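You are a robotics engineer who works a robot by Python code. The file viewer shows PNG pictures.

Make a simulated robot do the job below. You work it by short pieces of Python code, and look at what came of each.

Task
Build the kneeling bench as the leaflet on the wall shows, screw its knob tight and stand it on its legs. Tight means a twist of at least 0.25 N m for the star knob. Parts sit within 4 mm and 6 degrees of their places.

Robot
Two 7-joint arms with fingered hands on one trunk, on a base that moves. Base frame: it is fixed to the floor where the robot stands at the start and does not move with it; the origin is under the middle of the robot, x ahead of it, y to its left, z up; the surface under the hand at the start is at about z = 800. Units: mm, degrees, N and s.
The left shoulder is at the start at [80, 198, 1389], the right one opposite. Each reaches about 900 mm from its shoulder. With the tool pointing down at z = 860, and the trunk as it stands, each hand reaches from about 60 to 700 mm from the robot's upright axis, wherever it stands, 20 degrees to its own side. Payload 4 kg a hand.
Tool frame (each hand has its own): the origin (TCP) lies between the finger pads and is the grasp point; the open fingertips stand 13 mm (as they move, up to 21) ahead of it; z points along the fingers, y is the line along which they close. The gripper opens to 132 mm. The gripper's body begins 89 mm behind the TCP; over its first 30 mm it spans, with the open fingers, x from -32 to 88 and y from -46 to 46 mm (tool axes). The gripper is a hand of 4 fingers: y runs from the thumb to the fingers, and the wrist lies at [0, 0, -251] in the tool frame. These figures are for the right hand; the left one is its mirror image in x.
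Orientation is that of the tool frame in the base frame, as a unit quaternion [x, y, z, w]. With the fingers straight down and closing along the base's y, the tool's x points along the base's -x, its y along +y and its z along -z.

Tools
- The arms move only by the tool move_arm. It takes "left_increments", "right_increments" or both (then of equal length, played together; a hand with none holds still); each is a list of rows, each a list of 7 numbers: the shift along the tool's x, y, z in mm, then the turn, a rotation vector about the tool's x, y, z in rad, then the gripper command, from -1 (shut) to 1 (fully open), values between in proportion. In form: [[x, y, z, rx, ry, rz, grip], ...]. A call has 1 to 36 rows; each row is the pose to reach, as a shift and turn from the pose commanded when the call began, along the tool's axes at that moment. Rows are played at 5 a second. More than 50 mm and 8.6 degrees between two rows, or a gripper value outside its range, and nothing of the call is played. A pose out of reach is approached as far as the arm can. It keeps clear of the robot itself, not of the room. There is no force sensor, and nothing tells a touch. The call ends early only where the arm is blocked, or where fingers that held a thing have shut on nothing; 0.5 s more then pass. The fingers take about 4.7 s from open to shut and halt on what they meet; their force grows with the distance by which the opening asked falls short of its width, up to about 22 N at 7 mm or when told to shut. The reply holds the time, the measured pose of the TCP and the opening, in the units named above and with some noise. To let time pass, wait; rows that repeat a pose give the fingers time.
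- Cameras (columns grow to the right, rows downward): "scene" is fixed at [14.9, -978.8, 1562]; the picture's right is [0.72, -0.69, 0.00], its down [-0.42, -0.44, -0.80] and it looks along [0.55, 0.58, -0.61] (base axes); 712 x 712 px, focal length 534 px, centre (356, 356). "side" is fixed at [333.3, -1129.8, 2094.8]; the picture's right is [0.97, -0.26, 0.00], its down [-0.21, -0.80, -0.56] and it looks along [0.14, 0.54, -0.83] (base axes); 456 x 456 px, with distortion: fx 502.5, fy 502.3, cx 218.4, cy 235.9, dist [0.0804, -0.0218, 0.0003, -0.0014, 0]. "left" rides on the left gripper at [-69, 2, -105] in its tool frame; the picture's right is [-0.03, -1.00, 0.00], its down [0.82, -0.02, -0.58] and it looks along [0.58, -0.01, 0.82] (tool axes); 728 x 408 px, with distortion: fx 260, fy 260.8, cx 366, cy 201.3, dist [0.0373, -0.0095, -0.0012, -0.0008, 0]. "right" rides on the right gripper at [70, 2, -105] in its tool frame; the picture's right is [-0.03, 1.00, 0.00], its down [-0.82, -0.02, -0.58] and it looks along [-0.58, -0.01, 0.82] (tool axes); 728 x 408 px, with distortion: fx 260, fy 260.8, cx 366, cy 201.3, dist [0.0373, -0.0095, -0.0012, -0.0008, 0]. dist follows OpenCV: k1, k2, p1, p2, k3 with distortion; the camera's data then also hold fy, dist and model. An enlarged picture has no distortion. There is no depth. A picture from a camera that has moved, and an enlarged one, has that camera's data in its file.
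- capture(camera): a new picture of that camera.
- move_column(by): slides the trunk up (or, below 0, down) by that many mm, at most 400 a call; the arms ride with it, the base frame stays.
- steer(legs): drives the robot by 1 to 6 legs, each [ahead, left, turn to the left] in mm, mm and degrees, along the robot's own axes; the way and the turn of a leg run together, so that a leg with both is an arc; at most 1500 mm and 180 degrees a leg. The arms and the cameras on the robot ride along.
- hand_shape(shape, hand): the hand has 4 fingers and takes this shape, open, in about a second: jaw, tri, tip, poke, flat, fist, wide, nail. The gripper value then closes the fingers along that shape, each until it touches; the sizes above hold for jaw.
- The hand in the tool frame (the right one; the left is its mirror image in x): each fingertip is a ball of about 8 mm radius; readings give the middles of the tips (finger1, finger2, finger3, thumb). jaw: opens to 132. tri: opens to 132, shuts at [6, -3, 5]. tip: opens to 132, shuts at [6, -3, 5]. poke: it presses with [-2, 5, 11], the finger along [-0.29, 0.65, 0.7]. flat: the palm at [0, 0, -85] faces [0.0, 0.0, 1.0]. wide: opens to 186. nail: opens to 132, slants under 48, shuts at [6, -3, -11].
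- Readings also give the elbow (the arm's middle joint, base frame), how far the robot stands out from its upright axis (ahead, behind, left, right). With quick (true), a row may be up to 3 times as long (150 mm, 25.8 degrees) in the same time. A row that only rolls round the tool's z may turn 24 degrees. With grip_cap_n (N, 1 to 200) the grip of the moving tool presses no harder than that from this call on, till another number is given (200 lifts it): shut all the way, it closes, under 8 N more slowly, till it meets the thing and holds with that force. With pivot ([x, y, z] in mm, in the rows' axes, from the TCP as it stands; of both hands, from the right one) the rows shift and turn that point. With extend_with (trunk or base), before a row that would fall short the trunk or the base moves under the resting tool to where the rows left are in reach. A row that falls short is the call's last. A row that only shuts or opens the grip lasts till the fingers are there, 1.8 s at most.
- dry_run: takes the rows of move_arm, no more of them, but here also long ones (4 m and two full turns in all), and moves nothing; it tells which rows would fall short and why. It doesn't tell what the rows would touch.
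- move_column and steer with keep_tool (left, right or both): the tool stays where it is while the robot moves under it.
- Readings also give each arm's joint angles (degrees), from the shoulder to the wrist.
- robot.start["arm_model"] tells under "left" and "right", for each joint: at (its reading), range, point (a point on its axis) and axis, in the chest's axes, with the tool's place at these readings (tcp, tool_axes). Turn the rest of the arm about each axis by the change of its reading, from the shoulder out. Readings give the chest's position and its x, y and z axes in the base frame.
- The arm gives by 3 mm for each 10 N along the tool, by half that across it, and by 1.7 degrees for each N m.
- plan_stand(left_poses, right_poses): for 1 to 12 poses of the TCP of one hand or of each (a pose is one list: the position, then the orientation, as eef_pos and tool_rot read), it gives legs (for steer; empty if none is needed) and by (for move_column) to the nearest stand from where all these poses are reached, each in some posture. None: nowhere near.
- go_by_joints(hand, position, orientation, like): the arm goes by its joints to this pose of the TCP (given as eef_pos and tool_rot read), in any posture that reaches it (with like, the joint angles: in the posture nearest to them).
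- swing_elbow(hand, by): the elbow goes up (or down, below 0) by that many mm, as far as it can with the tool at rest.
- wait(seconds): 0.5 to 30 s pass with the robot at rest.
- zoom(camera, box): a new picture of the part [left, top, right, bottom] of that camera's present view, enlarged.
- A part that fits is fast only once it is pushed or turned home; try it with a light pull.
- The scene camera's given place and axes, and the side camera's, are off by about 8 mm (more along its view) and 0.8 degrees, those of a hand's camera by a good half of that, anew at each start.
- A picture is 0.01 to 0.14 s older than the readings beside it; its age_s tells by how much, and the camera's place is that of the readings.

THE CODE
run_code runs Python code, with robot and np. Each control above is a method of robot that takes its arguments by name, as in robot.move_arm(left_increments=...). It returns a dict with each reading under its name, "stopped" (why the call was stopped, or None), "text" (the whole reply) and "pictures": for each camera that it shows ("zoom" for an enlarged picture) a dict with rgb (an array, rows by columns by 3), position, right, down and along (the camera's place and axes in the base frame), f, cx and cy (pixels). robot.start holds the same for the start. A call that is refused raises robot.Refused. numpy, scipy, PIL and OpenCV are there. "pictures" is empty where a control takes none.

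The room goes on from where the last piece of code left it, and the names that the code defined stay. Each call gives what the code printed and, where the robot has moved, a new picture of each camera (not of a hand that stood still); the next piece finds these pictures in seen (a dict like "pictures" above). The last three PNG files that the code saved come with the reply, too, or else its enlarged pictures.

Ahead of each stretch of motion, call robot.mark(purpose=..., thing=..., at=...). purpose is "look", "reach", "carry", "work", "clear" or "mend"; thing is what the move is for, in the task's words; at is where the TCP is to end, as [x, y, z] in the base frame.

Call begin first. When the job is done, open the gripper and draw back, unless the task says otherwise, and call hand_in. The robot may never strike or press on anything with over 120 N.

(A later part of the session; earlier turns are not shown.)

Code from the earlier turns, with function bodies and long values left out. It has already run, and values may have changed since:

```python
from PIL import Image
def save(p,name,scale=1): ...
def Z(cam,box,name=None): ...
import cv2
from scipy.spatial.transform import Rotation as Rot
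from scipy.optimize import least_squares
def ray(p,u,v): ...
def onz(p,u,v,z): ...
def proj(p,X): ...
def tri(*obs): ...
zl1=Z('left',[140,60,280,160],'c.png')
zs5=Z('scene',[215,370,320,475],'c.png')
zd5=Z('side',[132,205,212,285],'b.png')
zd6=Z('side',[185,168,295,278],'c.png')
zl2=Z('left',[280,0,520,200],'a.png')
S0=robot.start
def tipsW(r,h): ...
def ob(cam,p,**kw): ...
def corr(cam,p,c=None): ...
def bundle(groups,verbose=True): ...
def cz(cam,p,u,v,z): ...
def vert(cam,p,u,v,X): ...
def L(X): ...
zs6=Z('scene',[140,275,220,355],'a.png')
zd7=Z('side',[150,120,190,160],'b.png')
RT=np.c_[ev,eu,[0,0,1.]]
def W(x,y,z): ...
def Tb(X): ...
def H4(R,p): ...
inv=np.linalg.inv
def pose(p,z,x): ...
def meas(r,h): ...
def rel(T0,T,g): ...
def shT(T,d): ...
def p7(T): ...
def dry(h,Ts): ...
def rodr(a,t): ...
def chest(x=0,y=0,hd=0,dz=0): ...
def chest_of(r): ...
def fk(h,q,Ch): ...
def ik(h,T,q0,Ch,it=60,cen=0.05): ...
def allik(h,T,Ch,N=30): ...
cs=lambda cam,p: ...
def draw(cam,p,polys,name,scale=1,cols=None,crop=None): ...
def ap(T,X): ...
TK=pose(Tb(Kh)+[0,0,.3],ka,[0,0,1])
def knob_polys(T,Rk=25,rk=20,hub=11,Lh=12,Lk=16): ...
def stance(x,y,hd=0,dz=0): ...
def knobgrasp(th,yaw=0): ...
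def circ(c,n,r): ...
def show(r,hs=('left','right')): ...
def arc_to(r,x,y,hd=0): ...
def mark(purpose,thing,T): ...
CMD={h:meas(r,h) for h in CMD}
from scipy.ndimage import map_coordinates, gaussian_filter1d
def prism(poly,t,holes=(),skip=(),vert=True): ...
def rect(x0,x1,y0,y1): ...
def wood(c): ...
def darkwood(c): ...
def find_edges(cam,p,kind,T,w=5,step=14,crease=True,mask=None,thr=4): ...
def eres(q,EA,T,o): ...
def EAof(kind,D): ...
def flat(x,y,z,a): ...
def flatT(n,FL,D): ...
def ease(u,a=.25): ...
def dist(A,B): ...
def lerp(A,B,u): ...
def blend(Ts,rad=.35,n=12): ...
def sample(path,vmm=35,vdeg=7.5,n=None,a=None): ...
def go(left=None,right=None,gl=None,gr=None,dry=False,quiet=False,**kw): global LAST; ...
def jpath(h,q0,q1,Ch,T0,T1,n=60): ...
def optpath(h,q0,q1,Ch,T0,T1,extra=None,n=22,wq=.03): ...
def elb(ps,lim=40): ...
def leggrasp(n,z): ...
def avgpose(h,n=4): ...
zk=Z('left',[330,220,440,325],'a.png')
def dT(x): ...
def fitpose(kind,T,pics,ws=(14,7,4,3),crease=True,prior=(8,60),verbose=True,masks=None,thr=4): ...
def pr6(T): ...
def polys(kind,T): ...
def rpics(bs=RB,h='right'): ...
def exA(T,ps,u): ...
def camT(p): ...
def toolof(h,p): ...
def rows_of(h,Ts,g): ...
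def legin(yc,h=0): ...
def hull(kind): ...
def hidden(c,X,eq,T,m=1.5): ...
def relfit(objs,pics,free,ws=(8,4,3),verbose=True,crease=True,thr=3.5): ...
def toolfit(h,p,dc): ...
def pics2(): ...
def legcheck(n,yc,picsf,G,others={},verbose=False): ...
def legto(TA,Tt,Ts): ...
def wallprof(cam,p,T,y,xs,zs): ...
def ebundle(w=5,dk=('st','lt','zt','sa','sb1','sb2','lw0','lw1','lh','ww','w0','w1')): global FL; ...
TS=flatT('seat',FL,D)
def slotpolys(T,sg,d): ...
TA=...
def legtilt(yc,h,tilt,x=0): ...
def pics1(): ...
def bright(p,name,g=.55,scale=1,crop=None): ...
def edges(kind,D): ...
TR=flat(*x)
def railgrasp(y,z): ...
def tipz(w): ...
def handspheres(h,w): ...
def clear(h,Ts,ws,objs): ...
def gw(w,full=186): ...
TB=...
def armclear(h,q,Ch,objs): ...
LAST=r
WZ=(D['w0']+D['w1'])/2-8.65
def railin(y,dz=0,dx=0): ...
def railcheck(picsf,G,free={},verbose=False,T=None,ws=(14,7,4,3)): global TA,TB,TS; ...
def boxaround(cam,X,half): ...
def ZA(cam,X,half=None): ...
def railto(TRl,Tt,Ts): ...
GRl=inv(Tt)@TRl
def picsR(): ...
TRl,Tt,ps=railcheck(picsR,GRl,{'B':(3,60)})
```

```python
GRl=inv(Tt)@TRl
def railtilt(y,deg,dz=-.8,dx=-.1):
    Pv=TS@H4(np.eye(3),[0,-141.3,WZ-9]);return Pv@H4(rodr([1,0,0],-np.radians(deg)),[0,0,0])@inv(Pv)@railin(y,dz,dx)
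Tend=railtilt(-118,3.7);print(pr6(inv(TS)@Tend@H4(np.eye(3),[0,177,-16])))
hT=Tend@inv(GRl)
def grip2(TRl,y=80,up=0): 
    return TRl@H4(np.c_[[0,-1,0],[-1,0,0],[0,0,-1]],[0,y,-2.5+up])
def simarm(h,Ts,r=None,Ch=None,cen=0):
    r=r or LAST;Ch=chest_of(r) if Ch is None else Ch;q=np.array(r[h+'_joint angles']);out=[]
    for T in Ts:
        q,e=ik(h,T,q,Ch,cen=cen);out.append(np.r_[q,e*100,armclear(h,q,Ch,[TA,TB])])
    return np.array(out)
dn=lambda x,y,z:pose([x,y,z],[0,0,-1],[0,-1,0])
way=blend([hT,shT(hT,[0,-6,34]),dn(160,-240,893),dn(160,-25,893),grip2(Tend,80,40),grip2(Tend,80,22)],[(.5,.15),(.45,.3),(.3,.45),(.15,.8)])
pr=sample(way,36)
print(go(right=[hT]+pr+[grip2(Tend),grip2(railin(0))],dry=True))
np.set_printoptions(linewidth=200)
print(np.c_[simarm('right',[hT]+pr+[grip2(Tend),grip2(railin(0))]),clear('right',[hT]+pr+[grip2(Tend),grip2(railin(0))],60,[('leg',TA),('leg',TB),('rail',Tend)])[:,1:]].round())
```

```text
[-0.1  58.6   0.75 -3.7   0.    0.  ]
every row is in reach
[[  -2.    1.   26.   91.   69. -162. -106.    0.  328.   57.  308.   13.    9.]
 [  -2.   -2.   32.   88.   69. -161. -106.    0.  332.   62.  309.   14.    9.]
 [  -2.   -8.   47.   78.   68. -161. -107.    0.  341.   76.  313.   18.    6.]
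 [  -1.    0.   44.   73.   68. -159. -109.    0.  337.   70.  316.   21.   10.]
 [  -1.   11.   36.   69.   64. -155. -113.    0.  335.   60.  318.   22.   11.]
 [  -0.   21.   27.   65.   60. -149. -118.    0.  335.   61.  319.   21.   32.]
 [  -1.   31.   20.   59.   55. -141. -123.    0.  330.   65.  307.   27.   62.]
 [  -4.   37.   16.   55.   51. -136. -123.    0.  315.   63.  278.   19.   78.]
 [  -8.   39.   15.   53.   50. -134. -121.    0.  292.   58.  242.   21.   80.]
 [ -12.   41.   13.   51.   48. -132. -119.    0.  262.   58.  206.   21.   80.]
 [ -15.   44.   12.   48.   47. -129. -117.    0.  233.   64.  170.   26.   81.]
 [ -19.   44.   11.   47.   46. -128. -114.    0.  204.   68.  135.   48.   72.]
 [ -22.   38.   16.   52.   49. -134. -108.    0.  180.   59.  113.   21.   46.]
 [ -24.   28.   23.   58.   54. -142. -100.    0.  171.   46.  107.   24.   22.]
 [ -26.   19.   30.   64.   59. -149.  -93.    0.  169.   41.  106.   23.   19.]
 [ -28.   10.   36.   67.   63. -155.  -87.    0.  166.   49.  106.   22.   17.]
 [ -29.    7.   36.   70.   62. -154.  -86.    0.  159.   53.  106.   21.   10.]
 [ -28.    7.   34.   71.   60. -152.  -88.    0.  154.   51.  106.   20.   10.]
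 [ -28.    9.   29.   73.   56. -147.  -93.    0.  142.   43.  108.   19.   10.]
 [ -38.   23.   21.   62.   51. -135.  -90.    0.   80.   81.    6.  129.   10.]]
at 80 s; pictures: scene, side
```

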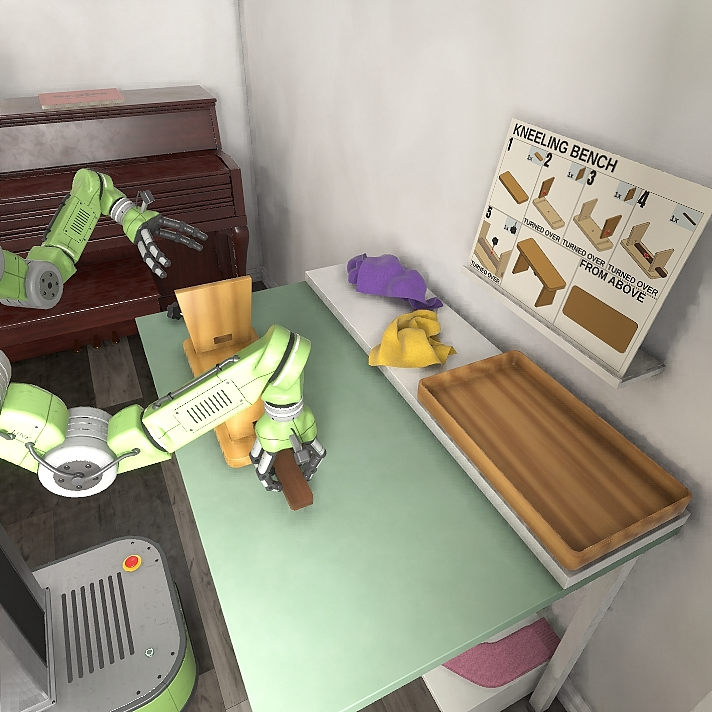

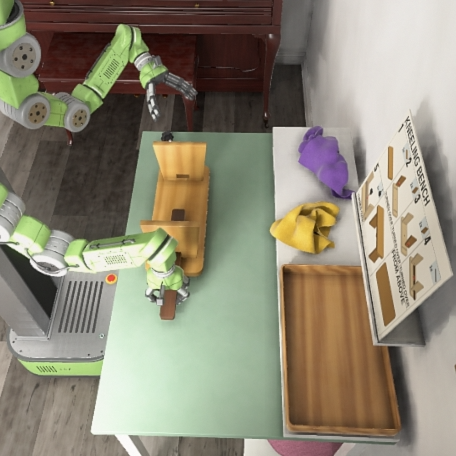

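```python
Tt2=lerp(Tt,CMD['right'],.3)
way=[railtilt(-183.4,0,-.5),railtilt(-150,.3,-.5),railtilt(-130,1.6,-.6),railtilt(-121,2.9,-.7),railtilt(-118,3.6,-.7)]
r=go(right=railto(Tt2@GRl,Tt2,sample(way,12,1.2)))
def picsR():
    ps=rpics([[220,0,520,170],[200,170,540,408]]);T=toolof('right',ps[0][1])@GRl
    return ps+[ZA('scene',ap(T,[0,-160,0])),ZA('side',ap(T,[0,170,0])),ZA('side',W(0,-190,890))]
TRl,Tt,ps=railcheck(picsR,GRl,{'B':(3,60)})
ok=abs(pr6(inv(TS@legin(-150))@TB)[3])<1.5 and not r['stopped']
if ok:
    hT=CMD['right']=lerp(Tt,CMD['right'],.3)
    way=blend([hT,shT(hT,[0,-8,42]),dn(160,-243,896),dn(160,-28,893),grip2(TRl,76,42),grip2(TRl,74,18)],[(.5,.15),(.45,.3),(.3,.45),(.15,.7)])
    pr=sample(way,32);t=go(right=pr,dry=True);cl=clear('right',pr,62,[('leg',TA),('leg',TB),('rail',TRl)]).min(0);print(t,cl)
    if t.startswith('every') and cl.min()>6:
        mark('clear','rail',way[8])
        r=go(right=[hT],gr=gw(62))
        mark('reach','rail',grip2(TRl,74))
        r=go(right=pr)
        def picsR2(): return rpics([[200,0,540,190],[220,230,520,408]])+[ZA('scene',ap(TRl,[0,-160,0])),ZA('side',ap(TRl,[0,-120,0])),ZA('scene',W(0,130,870)),('left',Z('left',[350,60,560,230]))]
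        TRl,Tt,ps=railcheck(picsR2,GRl,{'B':(3,60)},T=TRl,verbose=True)
        draw('right',ps[1][1],polys('rail',TRl)+polys('leg',TA),'a.png')
```

```text
t 82.7 stopped None base [-16.2, -70.5, -17.1] chest z 1303.8
  right [   0.92 -236.65  857.1 ] err tool [ 1.19 -0.58 -0.98] [-0.45  0.08 -0.16] w 35.0 q [  -2.   -1.   29.   89.   66. -158. -109.]
rail [  -0.23 -118.2    -1.86   -3.78    0.13    0.17] | slip [-0.09  0.01 -0.56 -0.22 -0.25  0.03] | tool-cmd [ 1.18 -0.24 -0.75 -0.38 -0.04 -0.13]
 leg B [ 0.84 -6.48 -7.52  3.16 -0.2   0.43] window in rail frame [  0.79 -25.73   2.76]
 leg A [ 0.49 -8.22  0.29 -0.1   0.05  0.01] window in rail frame [  1.48 267.76  19.97]
at 83 s; pictures: scene, right, side, 274_zoom.png, 275_zoom.png, 276_zoom.png
```

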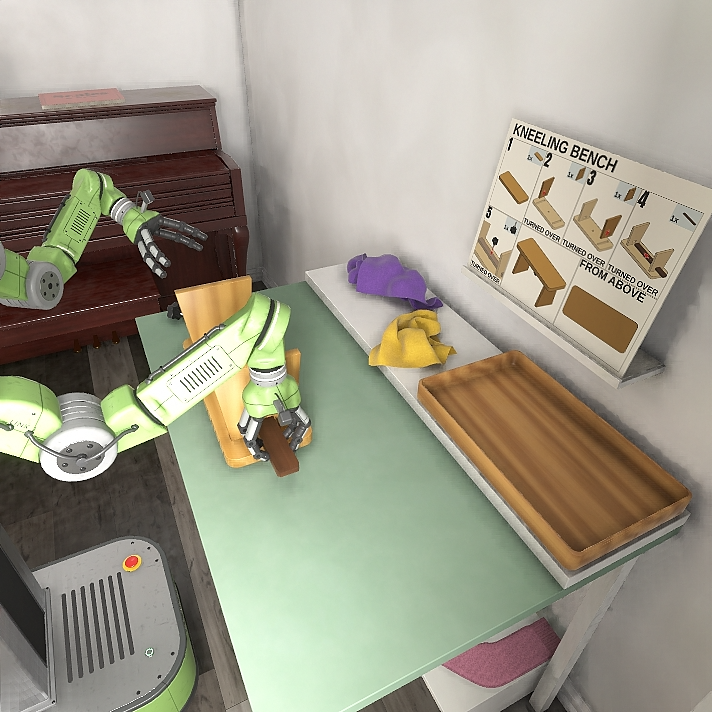

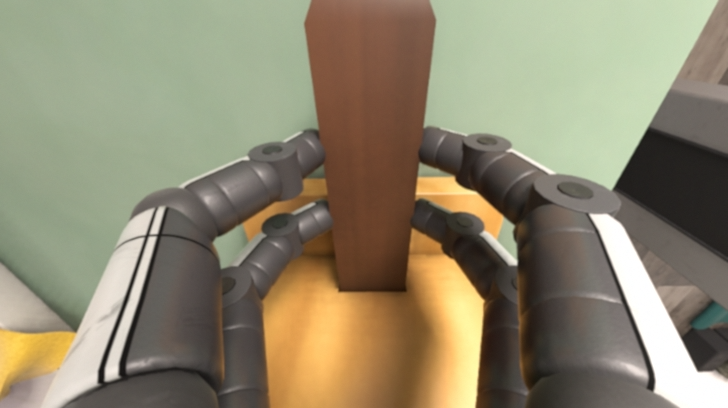

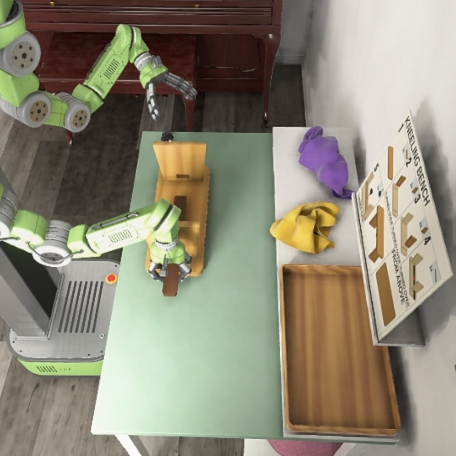

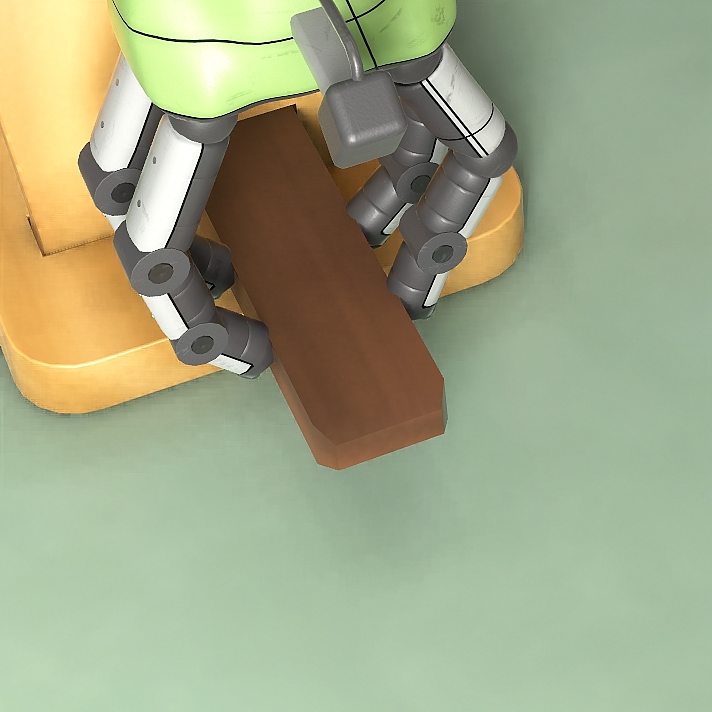

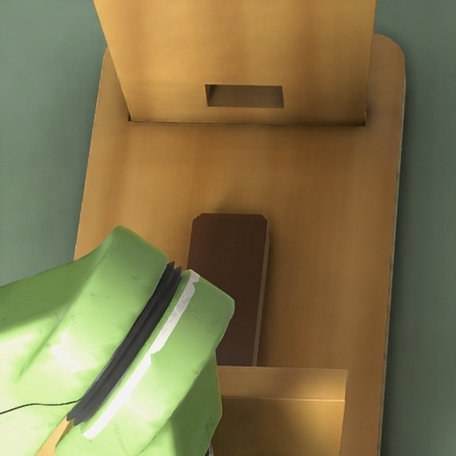

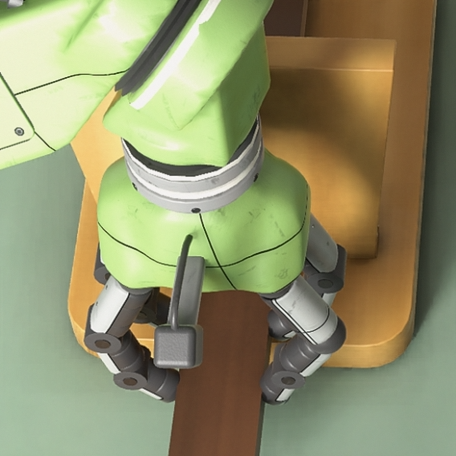

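```python
TB=TS@legin(-150,-8.6)
draw('side',ps[4][1],polys('leg',TB),'a.png',2);draw('scene',ps[2][1],polys('leg',TB),'b.png')
TRl,Tt,ps=railcheck(picsR,GRl,{'B':(1,30)},T=TRl,ws=(4,3))
```

```text
rail [  -0.28 -117.91   -2.21   -3.79    0.07    0.17] | slip [-0.06  0.01 -0.48 -0.19 -0.17  0.02] | tool-cmd [ 0.88 -0.18 -0.41 -0.24 -0.   -0.15]
 leg B [ 0.74 -8.08  0.64 -0.21 -0.45  0.46] window in rail frame [  0.75 -32.2    0.6 ]
 leg A [ 0.49 -8.22  0.29 -0.1   0.05  0.01] window in rail frame [  1.55 267.44  20.33]
at 83 s; pictures: a.png, b.png
```

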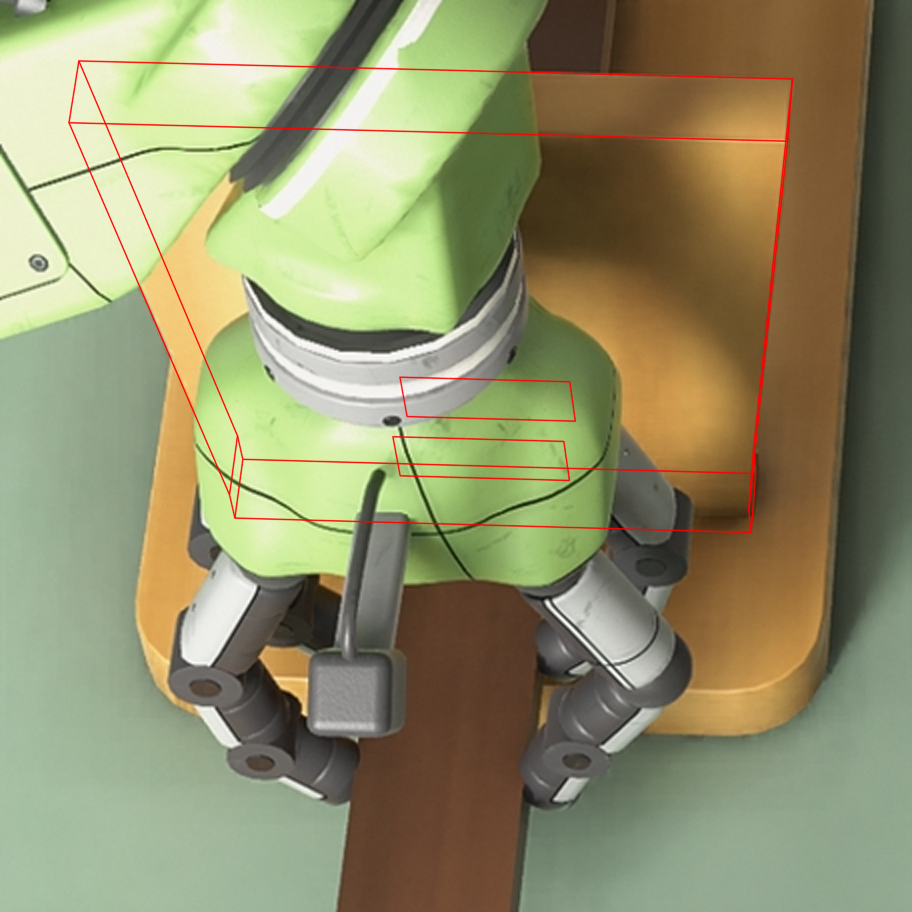

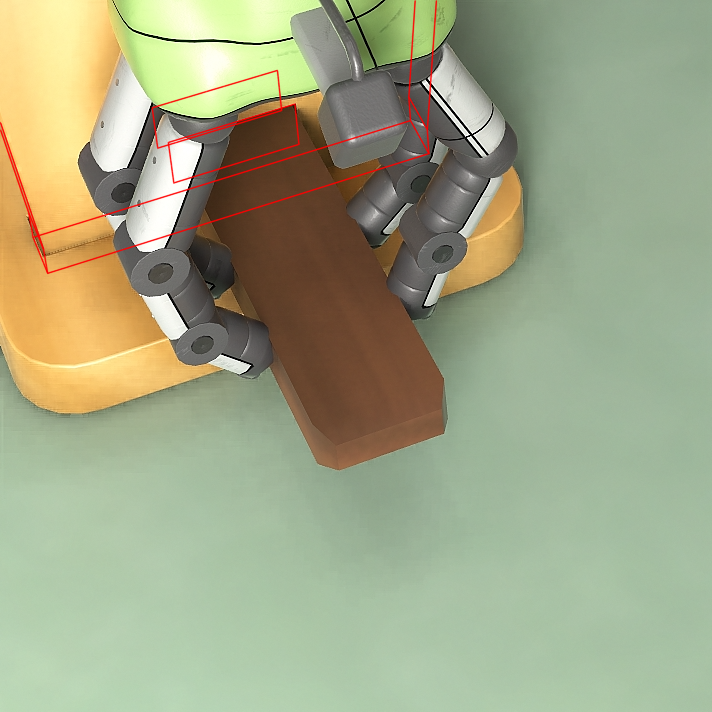

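```python
TB=TS@legin(-150,-8.6)
hT=CMD['right']=lerp(Tt,CMD['right'],.3)
way=blend([hT,shT(hT,[0,-8,42]),dn(160,-243,896),dn(160,-28,893),grip2(TRl,76,42),grip2(TRl,74,18)],[(.5,.15),(.45,.3),(.3,.45),(.15,.7)])
pr=sample(way,32);t=go(right=pr,dry=True);cl=clear('right',pr,62,[('leg',TA),('leg',TB),('rail',TRl)]).min(0);print(t,cl)
if t.startswith('every') and cl.min()>6:
    mark('clear','rail',way[8])
    r=go(right=[hT],gr=gw(62))
    mark('reach','rail',grip2(TRl,74))
    r=go(right=pr)
    def picsR2(): return rpics([[200,0,540,190],[220,230,520,408]])+[ZA('scene',ap(TRl,[0,-160,0])),ZA('side',ap(TRl,[0,-120,0])),ZA('scene',W(0,130,870)),('left',Z('left',[350,60,560,230]))]
    TRl,Tt,ps=railcheck(picsR2,GRl,{'B':(1,30)},T=TRl,verbose=True,ws=(7,4,3))
    draw('right',ps[1][1],polys('rail',TRl)+polys('leg',TA),'a.png')
```

```text
every row is in reach [ 37.75 109.82  13.49   9.78]
t 84.1 stopped None base [-16.2, -70.5, -17.1] chest z 1303.8
  right [   1.33 -236.94  857.6 ] err tool [ 0.88 -0.86 -1.18] [-0.28  0.09 -0.06] w 60.8 q [  -2.   -1.   29.   88.   66. -158. -109.]
t 88.6 stopped None base [-16.2, -70.5, -17.1] chest z 1304.9
  right [  2.46 -45.47 861.5 ] err tool [-0.39 -3.22  0.14] [ 0.09  0.32 -0.33] w 61.4 q [ -28.    2.   45.   62.   53. -144.  -96.]
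   [('right', 'seat', 12, 0.1), ('right', 'rail', 58, 0.05), ('right', 'seat', 39, 0.15), ('right', 'A', 44, 0.36), ('right', 'rail', 35, 0.08), ('scene', 'seat', 39, 0.4), ('scene', 'B', 16, 0.12), ('scene', 'rail', 69, 0.09), ('side', 'seat', 48, 0.12), ('side', 'B', 26, 0.16), ('side', 'rail', 59, 0.08), ('scene', 'seat', 20, 0.17), ('scene', 'A', 25, 0.1), ('scene', 'B', 83, 0.09), ('scene', 'rail', 10, 0.34), ('left', 'seat', 54, 0.09), ('left', 'A', 54, 0.13)]
   d left [-0.24  0.47 -2.23] [ 0.11  0.02 -0.03]
   d right [0.88 0.28 0.  ] [-0.05  0.02  0.01]
   d scene [ 0.05 -0.02 -0.12] [-0.   -0.01 -0.01]
   d side [ 0.    0.06 -0.02] [-0. -0.  0.]
rail [   0.15 -118.72   -2.33   -3.81    0.08    0.34] | slip [  -1.74 -190.74  -18.67    1.21   -0.24   -0.06] | tool-cmd [-0.52 -3.02  0.94  0.14  0.18 -0.18]
 leg B [-0.02 -8.19 -0.32  0.17 -0.05 -0.03] window in rail frame [ -0.32 -30.64   0.77]
 leg A [ 0.49 -8.22  0.29 -0.1   0.05  0.01] window in rail frame [  1.93 268.24  20.57]
at 89 s; pictures: scene, right, side, a.png
```

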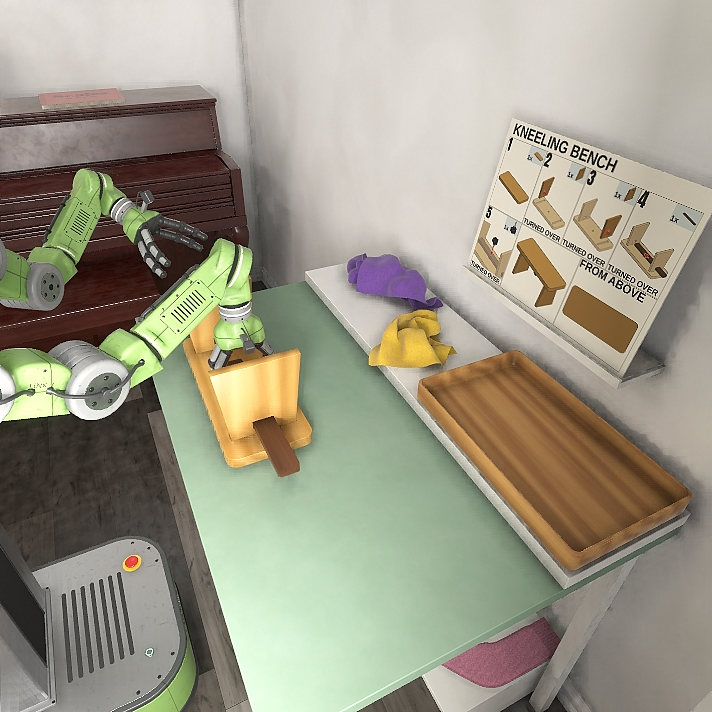

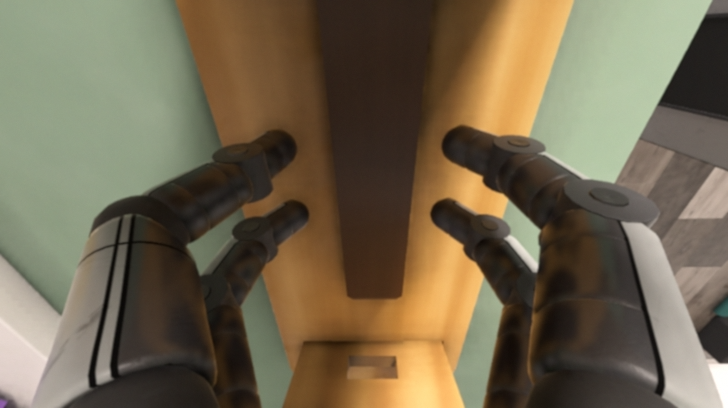

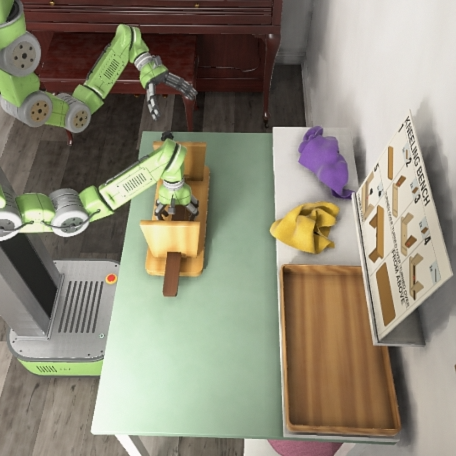

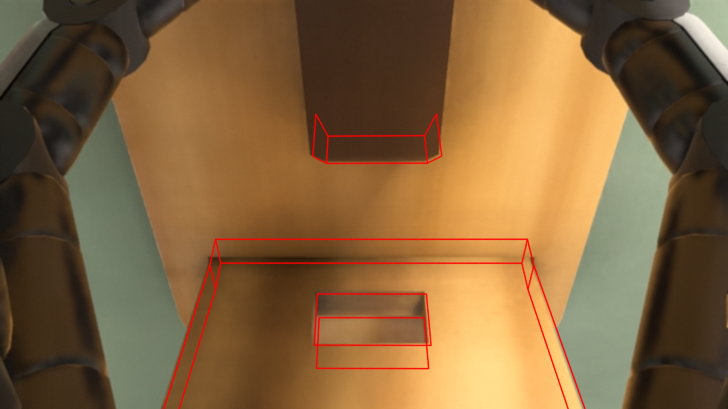

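```python
TB=TS@legin(-150,-8.6)
CMD['right']=lerp(Tt,CMD['right'],.2);g=grip2(TRl,74)
r=go(right=sample([CMD['right'],g],9),gr=gw(54))
r=go(right=[g,g],gr=-1)
TRl,Tt,ps=railcheck(picsR2,inv(g)@TRl,T=TRl,ws=(7,4,3));GRl=inv(Tt)@TRl
y0=pr6(inv(railin(0))@TRl)[1]
mark('work','rail',railin(0)@inv(GRl))
way=[TRl,railtilt(y0+3,2,-.6),railtilt(y0+12,.5,-.5),railtilt(y0+30,0,-.3,.1),railtilt(-53,0,-.2,.2)]
Tt2=lerp(Tt,CMD['right'],.3);way[0]=Tt2@GRl
r=go(right=railto(Tt2@GRl,Tt2,sample(way,13,1.2)))
def picsR3():
    ps=rpics([[200,0,540,190],[220,230,520,408]]);T=toolof('right',ps[0][1])@GRl
    return ps+[ZA('scene',W(0,-170,890),70),ZA('side',W(0,-160,890)),('left',Z('left',[350,60,560,230]))]
TRl,Tt,ps=railcheck(picsR3,GRl,{'B':(1,30)},ws=(8,4,3))
draw('right',ps[1][1],polys('rail',TRl)+polys('leg',TA),'a.png');draw('scene',ps[2][1],polys('rail',TRl)+polys('leg',TB),'b.png')
```

```text
t 89.8 stopped None base [-16.2, -70.5, -17.1] chest z 1304.9
  right [ -2.9  -48.07 845.1 ] err tool [ 0.3   2.32 -1.51] [ 0.09  0.3  -0.16] w 53.4 q [ -28.    1.   43.   63.   50. -140.  -98.]
t 91.3 stopped None base [-16.2, -70.5, -17.1] chest z 1304.9
  right [ -2.93 -47.97 845.  ] err tool [ 0.2   2.35 -1.41] [ 0.09  0.3  -0.16] w 34.3 q [ -28.    1.   43.   63.   50. -140.  -98.]
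rail [  -0.99 -118.55   -2.23   -3.26    0.19    1.44] | slip [ 1.    0.67 -1.12  0.7   0.2   1.08] | tool-cmd [ 0.5   2.16 -1.04  0.13  0.15 -0.02]
 leg B [ 0.  -8.6  0.   0.  -0.   0. ] window in rail frame [  0.22 -31.09   0.5 ]
 leg A [ 0.49 -8.22  0.29 -0.1   0.05  0.01] window in rail frame [  8.21 268.07  17.91]
t 93.7 stopped None base [-16.2, -70.5, -17.1] chest z 1304.9
  right [  1.26  16.65 850.6 ] err tool [ 0.84 -0.84  0.25] [-0.16  0.03  0.04] w 35.0 q [ -33.    8.   40.   58.   50. -135.  -94.]
rail [ -0.72 -53.14  -0.88  -0.1   -0.01  -0.14] | slip [-0.15  0.03  0.26 -0.25 -0.17 -0.07] | tool-cmd [ 0.18  0.69  0.75 -0.17 -0.14  0.07]
 leg B [-0.07 -8.51  0.1  -0.13 -0.19  0.03] window in rail frame [  0.91 -96.87   0.83]
 leg A [ 0.49 -8.22  0.29 -0.1   0.05  0.01] window in rail frame [  0.69 202.93   1.65]
at 94 s; pictures: scene, right, side, a.png, b.png
```

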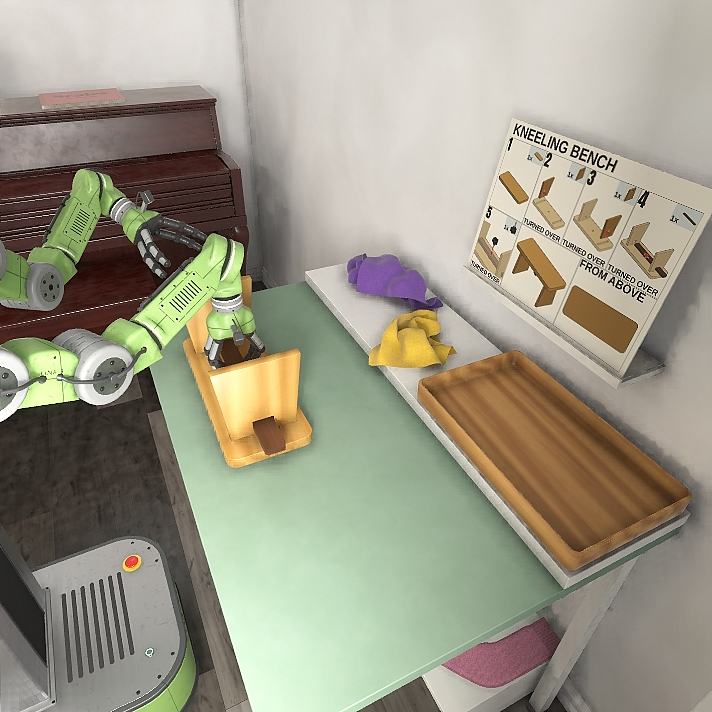

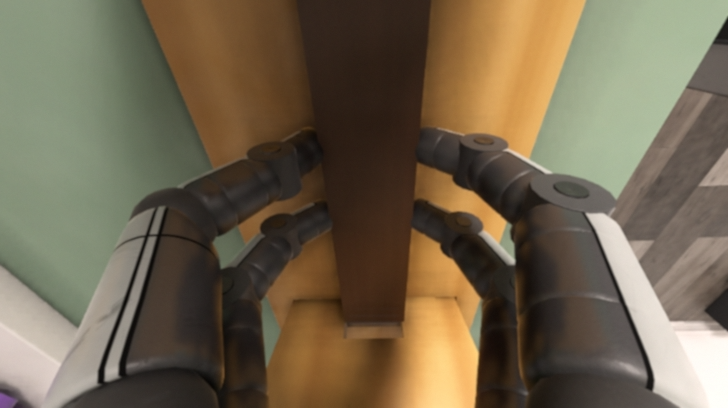

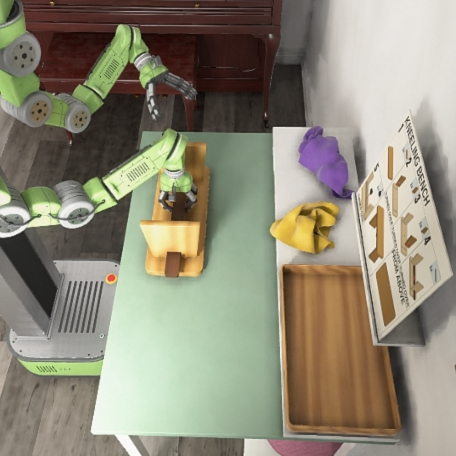

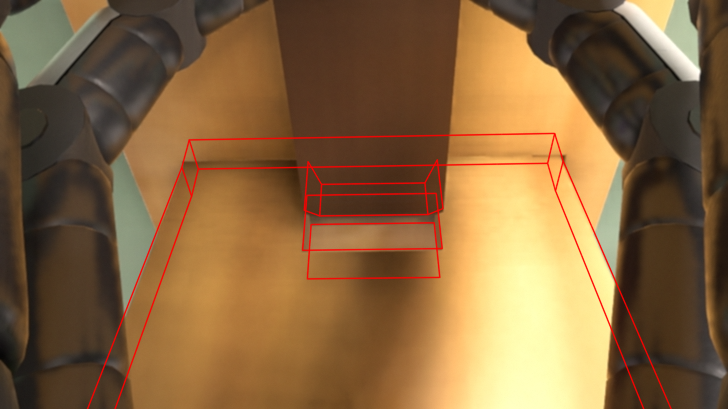

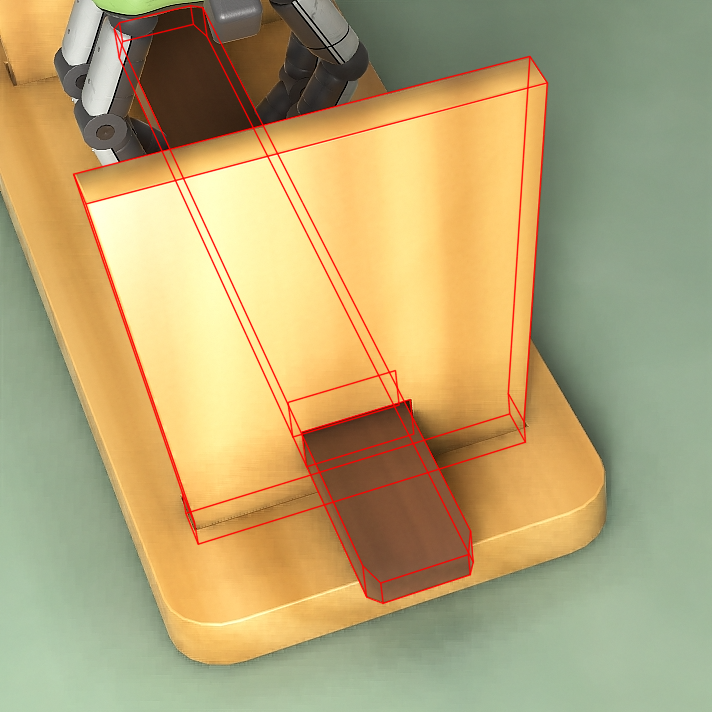

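```python
GRl=inv(Tt)@TRl
r=go(right=railto(TRl,Tt,[railin(y,dz,.1) for y,dz in[(-50.5,0),(-46,.1),(-41,.1),(-36,0),(-30,-.1),(-22,-.2),(-13,-.3),(-6,-.4),(-2,-.5),(-.3,-.5)]]))
TRl,Tt,ps=railcheck(picsR3,GRl,{'B':(1,30),'A':(1,30)},ws=(8,4,3),verbose=True)
draw('left',ps[4][1],polys('rail',TRl)+polys('leg',TA),'a.png');save(ps[3][1],'b.png');save(ps[0][1],'c.png')
```

```text
t 96.1 stopped None base [-16.2, -70.5, -17.1] chest z 1304.9
  right [  0.68  71.39 851.7 ] err tool [-1.2  -0.18 -1.12] [-0.08  0.21  0.11] w 35.0 q [ -38.   17.   36.   51.   46. -130.  -93.]
   [('right', 'seat', 10, 0.06), ('right', 'rail', 55, 0.04), ('right', 'seat', 4, 0.17), ('right', 'A', 9, 0.23), ('right', 'rail', 18, 0.13), ('scene', 'seat', 111, 0.2), ('scene', 'A', 3, 0.55), ('scene', 'B', 140, 0.15), ('scene', 'rail', 40, 0.14), ('side', 'seat', 86, 0.26), ('side', 'B', 104, 0.22), ('side', 'rail', 37, 0.12), ('left', 'seat', 58, 0.06), ('left', 'A', 47, 0.17), ('left', 'rail', 21, 0.16)]
   d left [ 0.13  0.49 -2.32] [0.09 0.07 0.02]
   d right [-0.08 -0.97 -0.58] [ 0.05 -0.01  0.06]
   d scene [ 0.01  0.03 -0.15] [-0.   -0.   -0.01]
   d side [ 0.01 -0.02  0.01] [ 0.   -0.01 -0.  ]
rail [ 0.67  0.12 -0.27  0.19  0.11 -0.19] | slip [-0.01  1.36 -0.27  0.28  0.09 -0.01] | tool-cmd [ 0.94 -0.83 -0.38 -0.02  0.09  0.19]
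 leg B [-0.07 -8.57  0.08 -0.13 -0.2   0.03] window in rail frame [  -0.21 -150.15    0.82]
 leg A [ 0.27 -8.3  -0.31  0.57 -0.02 -0.08] window in rail frame [ -0.85 149.85   0.21]
at 96 s; pictures: scene, right, side, a.png, b.png, c.png
```

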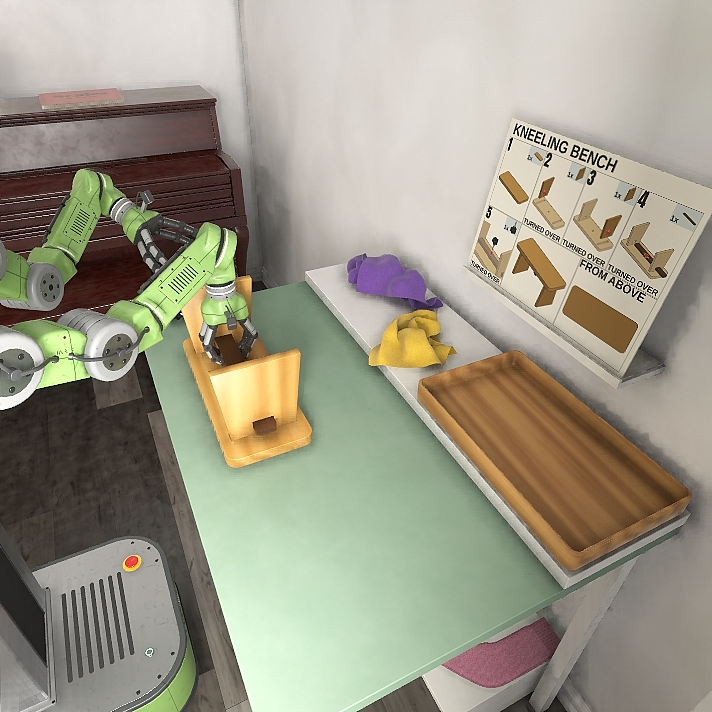

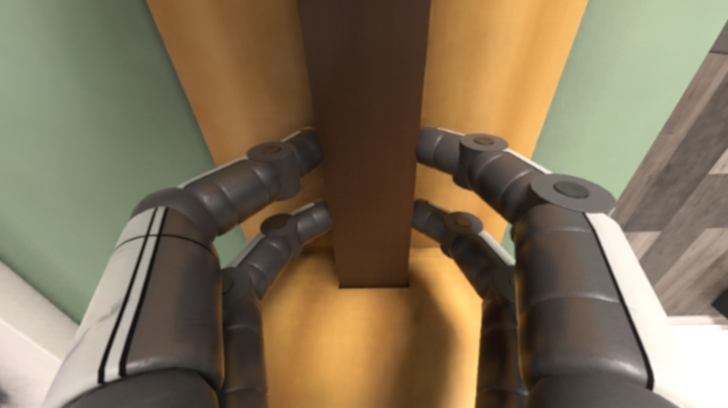

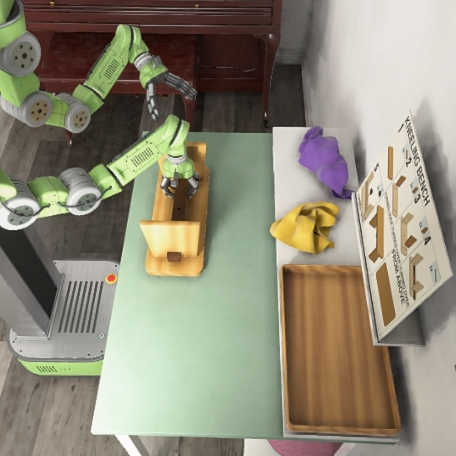

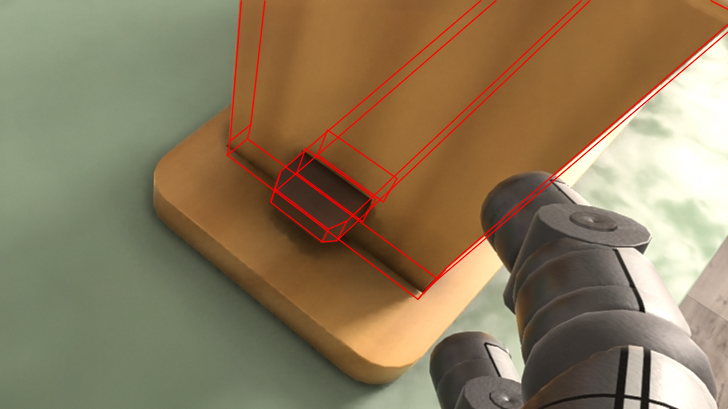

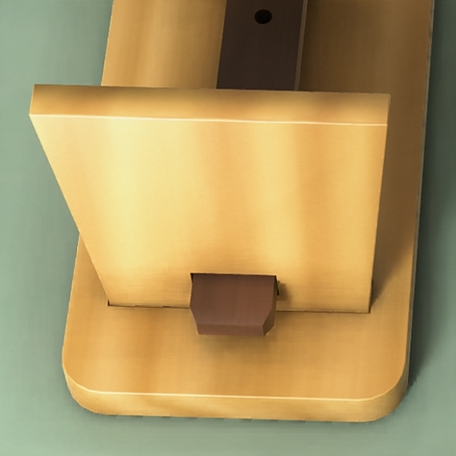

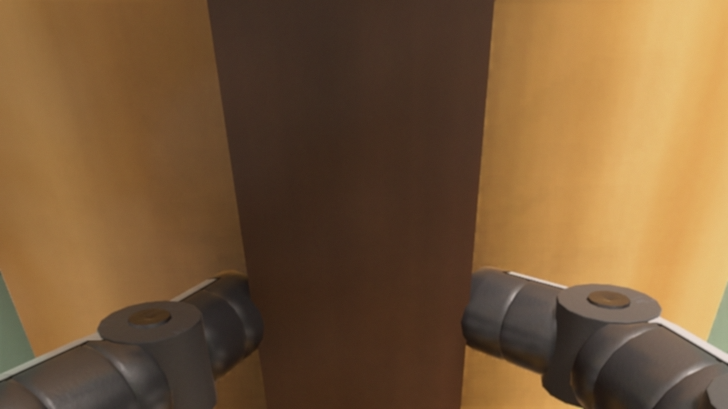

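```python
zS=TS[2,3]
print('insert',ap(inv(TS),cz('side',zd5,269.5,54,zS)),ap(inv(TS),cz('scene',zs5,177.5,81.5,zS)),ap(inv(TS),cz('left',zl2,540,324,zS)))
print('rail hole',ap(inv(TS),cz('side',ps[3][1],263.3,16.5,TRl[2,3])),'on table, rail frame',ap(inv(TR),cz('side',zd6,198,220.5,TR[2,3])))
zk2=Z('left',[325,230,435,325])
KD=dict(Rk=24.,rk=19.5,hub=11.,Lh=12.,Lk=16.)
def knobpts(KD,Ls=35):
    a=np.linspace(0,2*np.pi,120,endpoint=False);r=(KD['Rk']+KD['rk'])/2-(KD['Rk']-KD['rk'])/2*np.cos(6*a)
    C=lambda r,z:np.c_[r*np.cos(a),r*np.sin(a),z+0*a]
    z0=-KD['Lh'];z1=z0-KD['Lk']
    return [C(r-1.2,z1),C(r,z1+1.2),C(r,z0-1.2),C(r-1.2,z0),C(KD['hub'],z0),C(KD['hub'],0),C(3.85,0),C(3.85,Ls-2),C(2.8,Ls)]
def knobmask(q,T,KD,shape):
    m=np.zeros(shape,np.uint8);rings=[np.round((proj(q,ap(T,c))-.5)*16).astype(np.int32) for c in knobpts(KD)]
    for rg in rings:cv2.fillPoly(m,[rg],255,cv2.LINE_8,4)
    for a,b in zip(rings,rings[1:]):
        for i in range(0,120,2):j=(i+2)%120;cv2.fillConvexPoly(m,np.array([a[i],a[j],b[j],b[i]]),255,cv2.LINE_8,4)
    return m
def knobedges(cam,p,T,w):
    q=corr(cam,p);im=p['rgb'].astype(np.float32);m=knobmask(q,T,KD,im.shape[:2])
    sdf=cv2.GaussianBlur(cv2.distanceTransform(255-m,cv2.DIST_L2,5)-cv2.distanceTransform(m,cv2.DIST_L2,5),(0,0),1.5);gy,gx=np.gradient(sdf)
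    R=np.array(knobpts(KD));idx=[(k,i,t) for k in range(8) for i in range(120) for t in np.linspace(0,1,{1:8,4:6,6:18}.get(k,2))];idx=np.array(idx)
    k,i=idx[:,0].astype(int),idx[:,1].astype(int);X=R[k,i]+idx[:,2:]*(R[k+1,i]-R[k,i]);uv=proj(q,ap(T,X))
    sm=lambda A,u:map_coordinates(A,[u[...,1]-.5,u[...,0]-.5],order=1,mode='nearest')
    d=sm(sdf,uv);out=[];used=[]
    for j in np.argsort(-d):
        if d[j]<-1.3:break
        u=uv[j]
        if not(w+5<u[0]<im.shape[1]-w-5 and w+5<u[1]<im.shape[0]-w-5) or (used and np.linalg.norm(np.array(used)-u,axis=1).min()<6):continue
        used.append(u);n=np.array([sm(gx,u[None])[0],sm(gy,u[None])[0]]);n/=np.linalg.norm(n)+1e-9;g=np.array([n[1],-n[0]]);s=np.arange(-w-4,w+4.01,.5)
        pts=u[None,None]+s[:,None,None]*n+np.arange(-2,3)[None,:,None]*g
        pr=np.stack([sm(im[...,c],pts).mean(1) for c in range(3)],1);gr=np.linalg.norm(gaussian_filter1d(pr,1.4,axis=0,order=1),axis=1)*2;ii=8+np.argmax(gr[8:-8])
        if gr[ii]<6 or ii in(8,len(gr)-9):continue
        out.append((*idx[j],*(u+n*s[ii]),*n))
    return q,np.array(out).reshape(-1,7)
def knobfit(T,pics,ws=(10,6,3),dims=False,prior=(5,150)):
    T0=T;ks=list(KD) if dims else []
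    for w in ws:
        EO=[e for e in(knobedges(c,p,T,w) for c,p in pics) if len(e[1])]
        def res(x):
            K=dict(KD);K.update(zip(ks,x[6:]));R=np.array(knobpts(K));r=[];Tn=T@dT(x[:6])
            for q,o in EO:
                k,i=o[:,0].astype(int),o[:,1].astype(int);X=R[k,i]+o[:,2:3]*(R[k+1,i]-R[k,i]);r.append(((proj(q,ap(Tn,X))-o[:,3:5])*o[:,5:7]).sum(1))
            r=np.concatenate(r);sg=max(1,w/4);E=inv(T0)@Tn
            return np.r_[np.sign(r)*np.sqrt(np.log1p((r/sg)**2))*sg,E[:3,3]/prior[0],Rot.from_matrix(E[:3,:3]).as_rotvec()*1000/prior[1]]
        s=least_squares(res,np.r_[np.zeros(6),[KD[k] for k in ks]]);T=T@dT(s.x[:6]);KD.update(zip(ks,s.x[6:]))
    print('  knob fit',[len(o) for q,o in EO],round(float(np.median(np.abs(s.fun))),2));return T
def kdraw(cam,p,T,name,scale=2,half=130):
    m=knobmask(corr(cam,p),T,KD,p['rgb'].shape[:2]);im=cv2.resize((255*(p['rgb']/255.)**.7).astype(np.uint8),None,fx=scale,fy=scale,interpolation=cv2.INTER_CUBIC)
    cn,_=cv2.findContours(cv2.resize(m,None,fx=scale,fy=scale,interpolation=cv2.INTER_NEAREST),cv2.RETR_EXTERNAL,cv2.CHAIN_APPROX_NONE);cv2.drawContours(im,cn,-1,(255,0,0),1)
    u=(proj(corr(cam,p),T[:3,3])[0]*scale).astype(int);h=half*scale
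    Image.fromarray(im[max(0,u[1]-h):u[1]+h,max(0,u[0]-h):u[0]+h]).save(name)
kp=[('left',zk),('left',zk2),('scene',zs6),('side',zd7),('left',zl1)]
TK=knobfit(TK,kp,ws=(14,10,6,4,3),dims=True);print(KD,Tb(TK[:3,3]),TK[:3,2]@RT,TK[:3,0]@RT)
kdraw('left',zk,TK,'a.png',half=190);kdraw('side',zd7,TK,'b.png');kdraw('scene',zs6,TK,'c.png',half=150)
```

```text
insert [[-0.38  0.78  0.  ]] [[0.3  1.32 0.  ]] [[-0.13 -0.45  0.  ]]
rail hole [[ 0.78  0.54 30.21]] on table, rail frame [[-0.05  0.35  0.  ]]
  knob fit [67, 71, 35, 36, 34] 0.62
{'Rk': np.float64(22.653063778836138), 'rk': np.float64(18.789824030022253), 'hub': np.float64(14.416239200935703), 'Lh': np.float64(7.759414020866728), 'Lk': np.float64(17.56008189607108)} [-63.19 323.02 824.05] [ 0.55 -0.83  0.03] [-0.19 -0.09  0.98]
at 96 s; pictures: a.png, b.png, c.png
```

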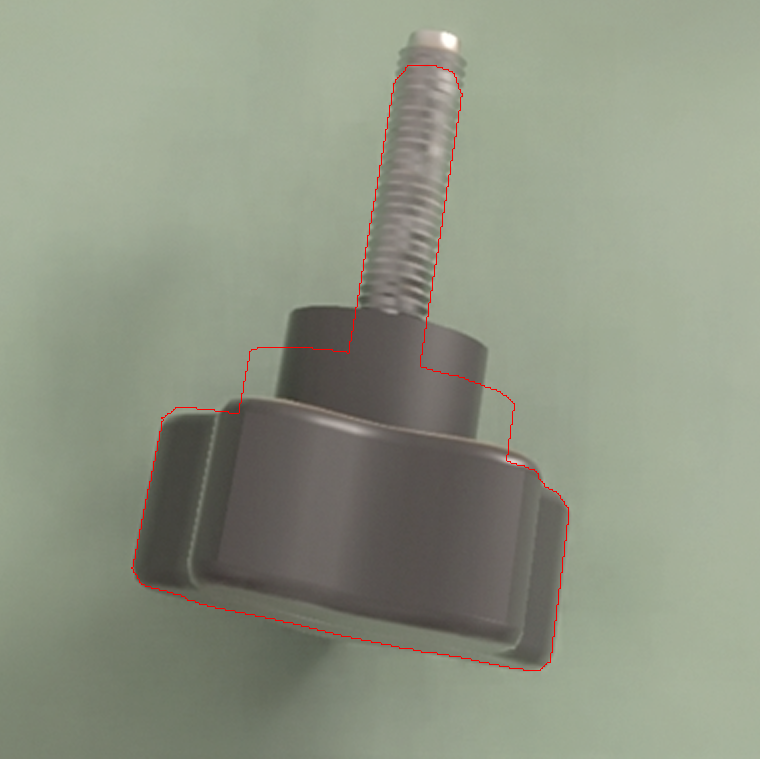

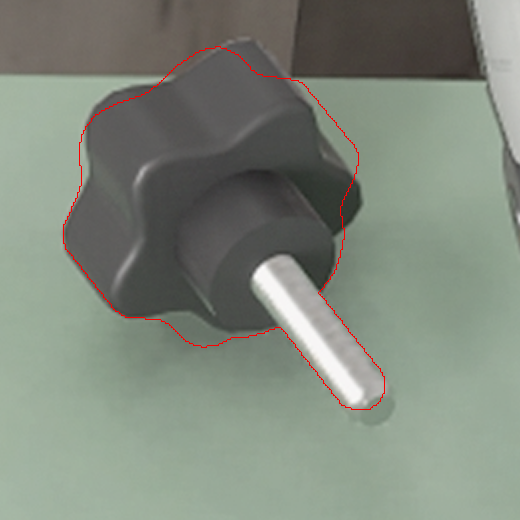

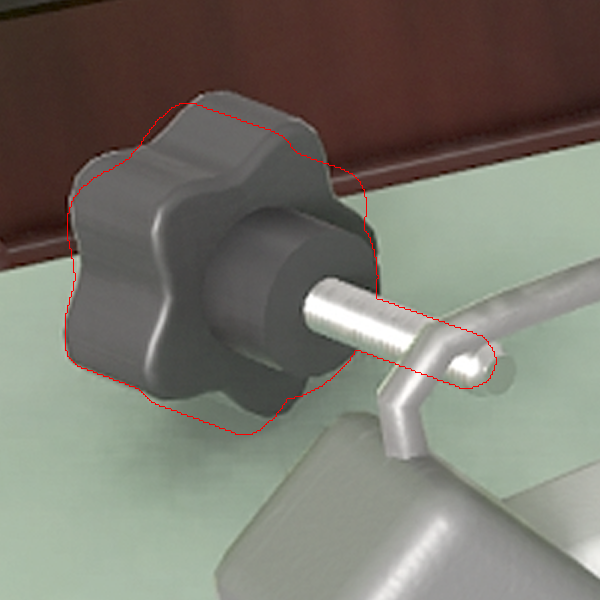

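```python
Kt,e1=tri((cs('scene',zs6),457,378),(cs('side',zd7),278,299),(cs('left',zl1),458.5,204),(cs('left',zk),399,47));print(Tb(Kt),e1)
KD=dict(Rk=23.,rk=18.8,hub=11.,Lh=12.,Lk=17.)
ku=np.array([.55,-.835,0]);ku/=np.linalg.norm(ku)
TK=pose(Tb(Kt)-35*ku,ku,[0,0,1])
TK=knobfit(TK,kp,ws=(8,5));TK=knobfit(TK,kp,ws=(6,4,3),dims=True);print(KD,Tb(TK[:3,3]),TK[:3,2]@RT,TK[:3,0]@RT)
kdraw('left',zk,TK,'a.png',half=190);kdraw('side',zd7,TK,'b.png');kdraw('scene',zs6,TK,'c.png',half=150)
```

```text
[-41.78 290.09 825.76] [0.3, 0.4, 0.3, 0.5]
  knob fit [86, 89, 46, 49, 62] 0.97
  knob fit [80, 83, 41, 33, 56] 0.57
{'Rk': np.float64(22.700106630544823), 'rk': np.float64(18.477420868814313), 'hub': np.float64(11.183059178619784), 'Lh': np.float64(12.300528368982585), 'Lk': np.float64(16.890131520213114)} [-60.77 319.13 825.18] [ 0.56 -0.83 -0.03] [0.11 0.04 0.99]
at 96 s; pictures: a.png, b.png, c.png
```

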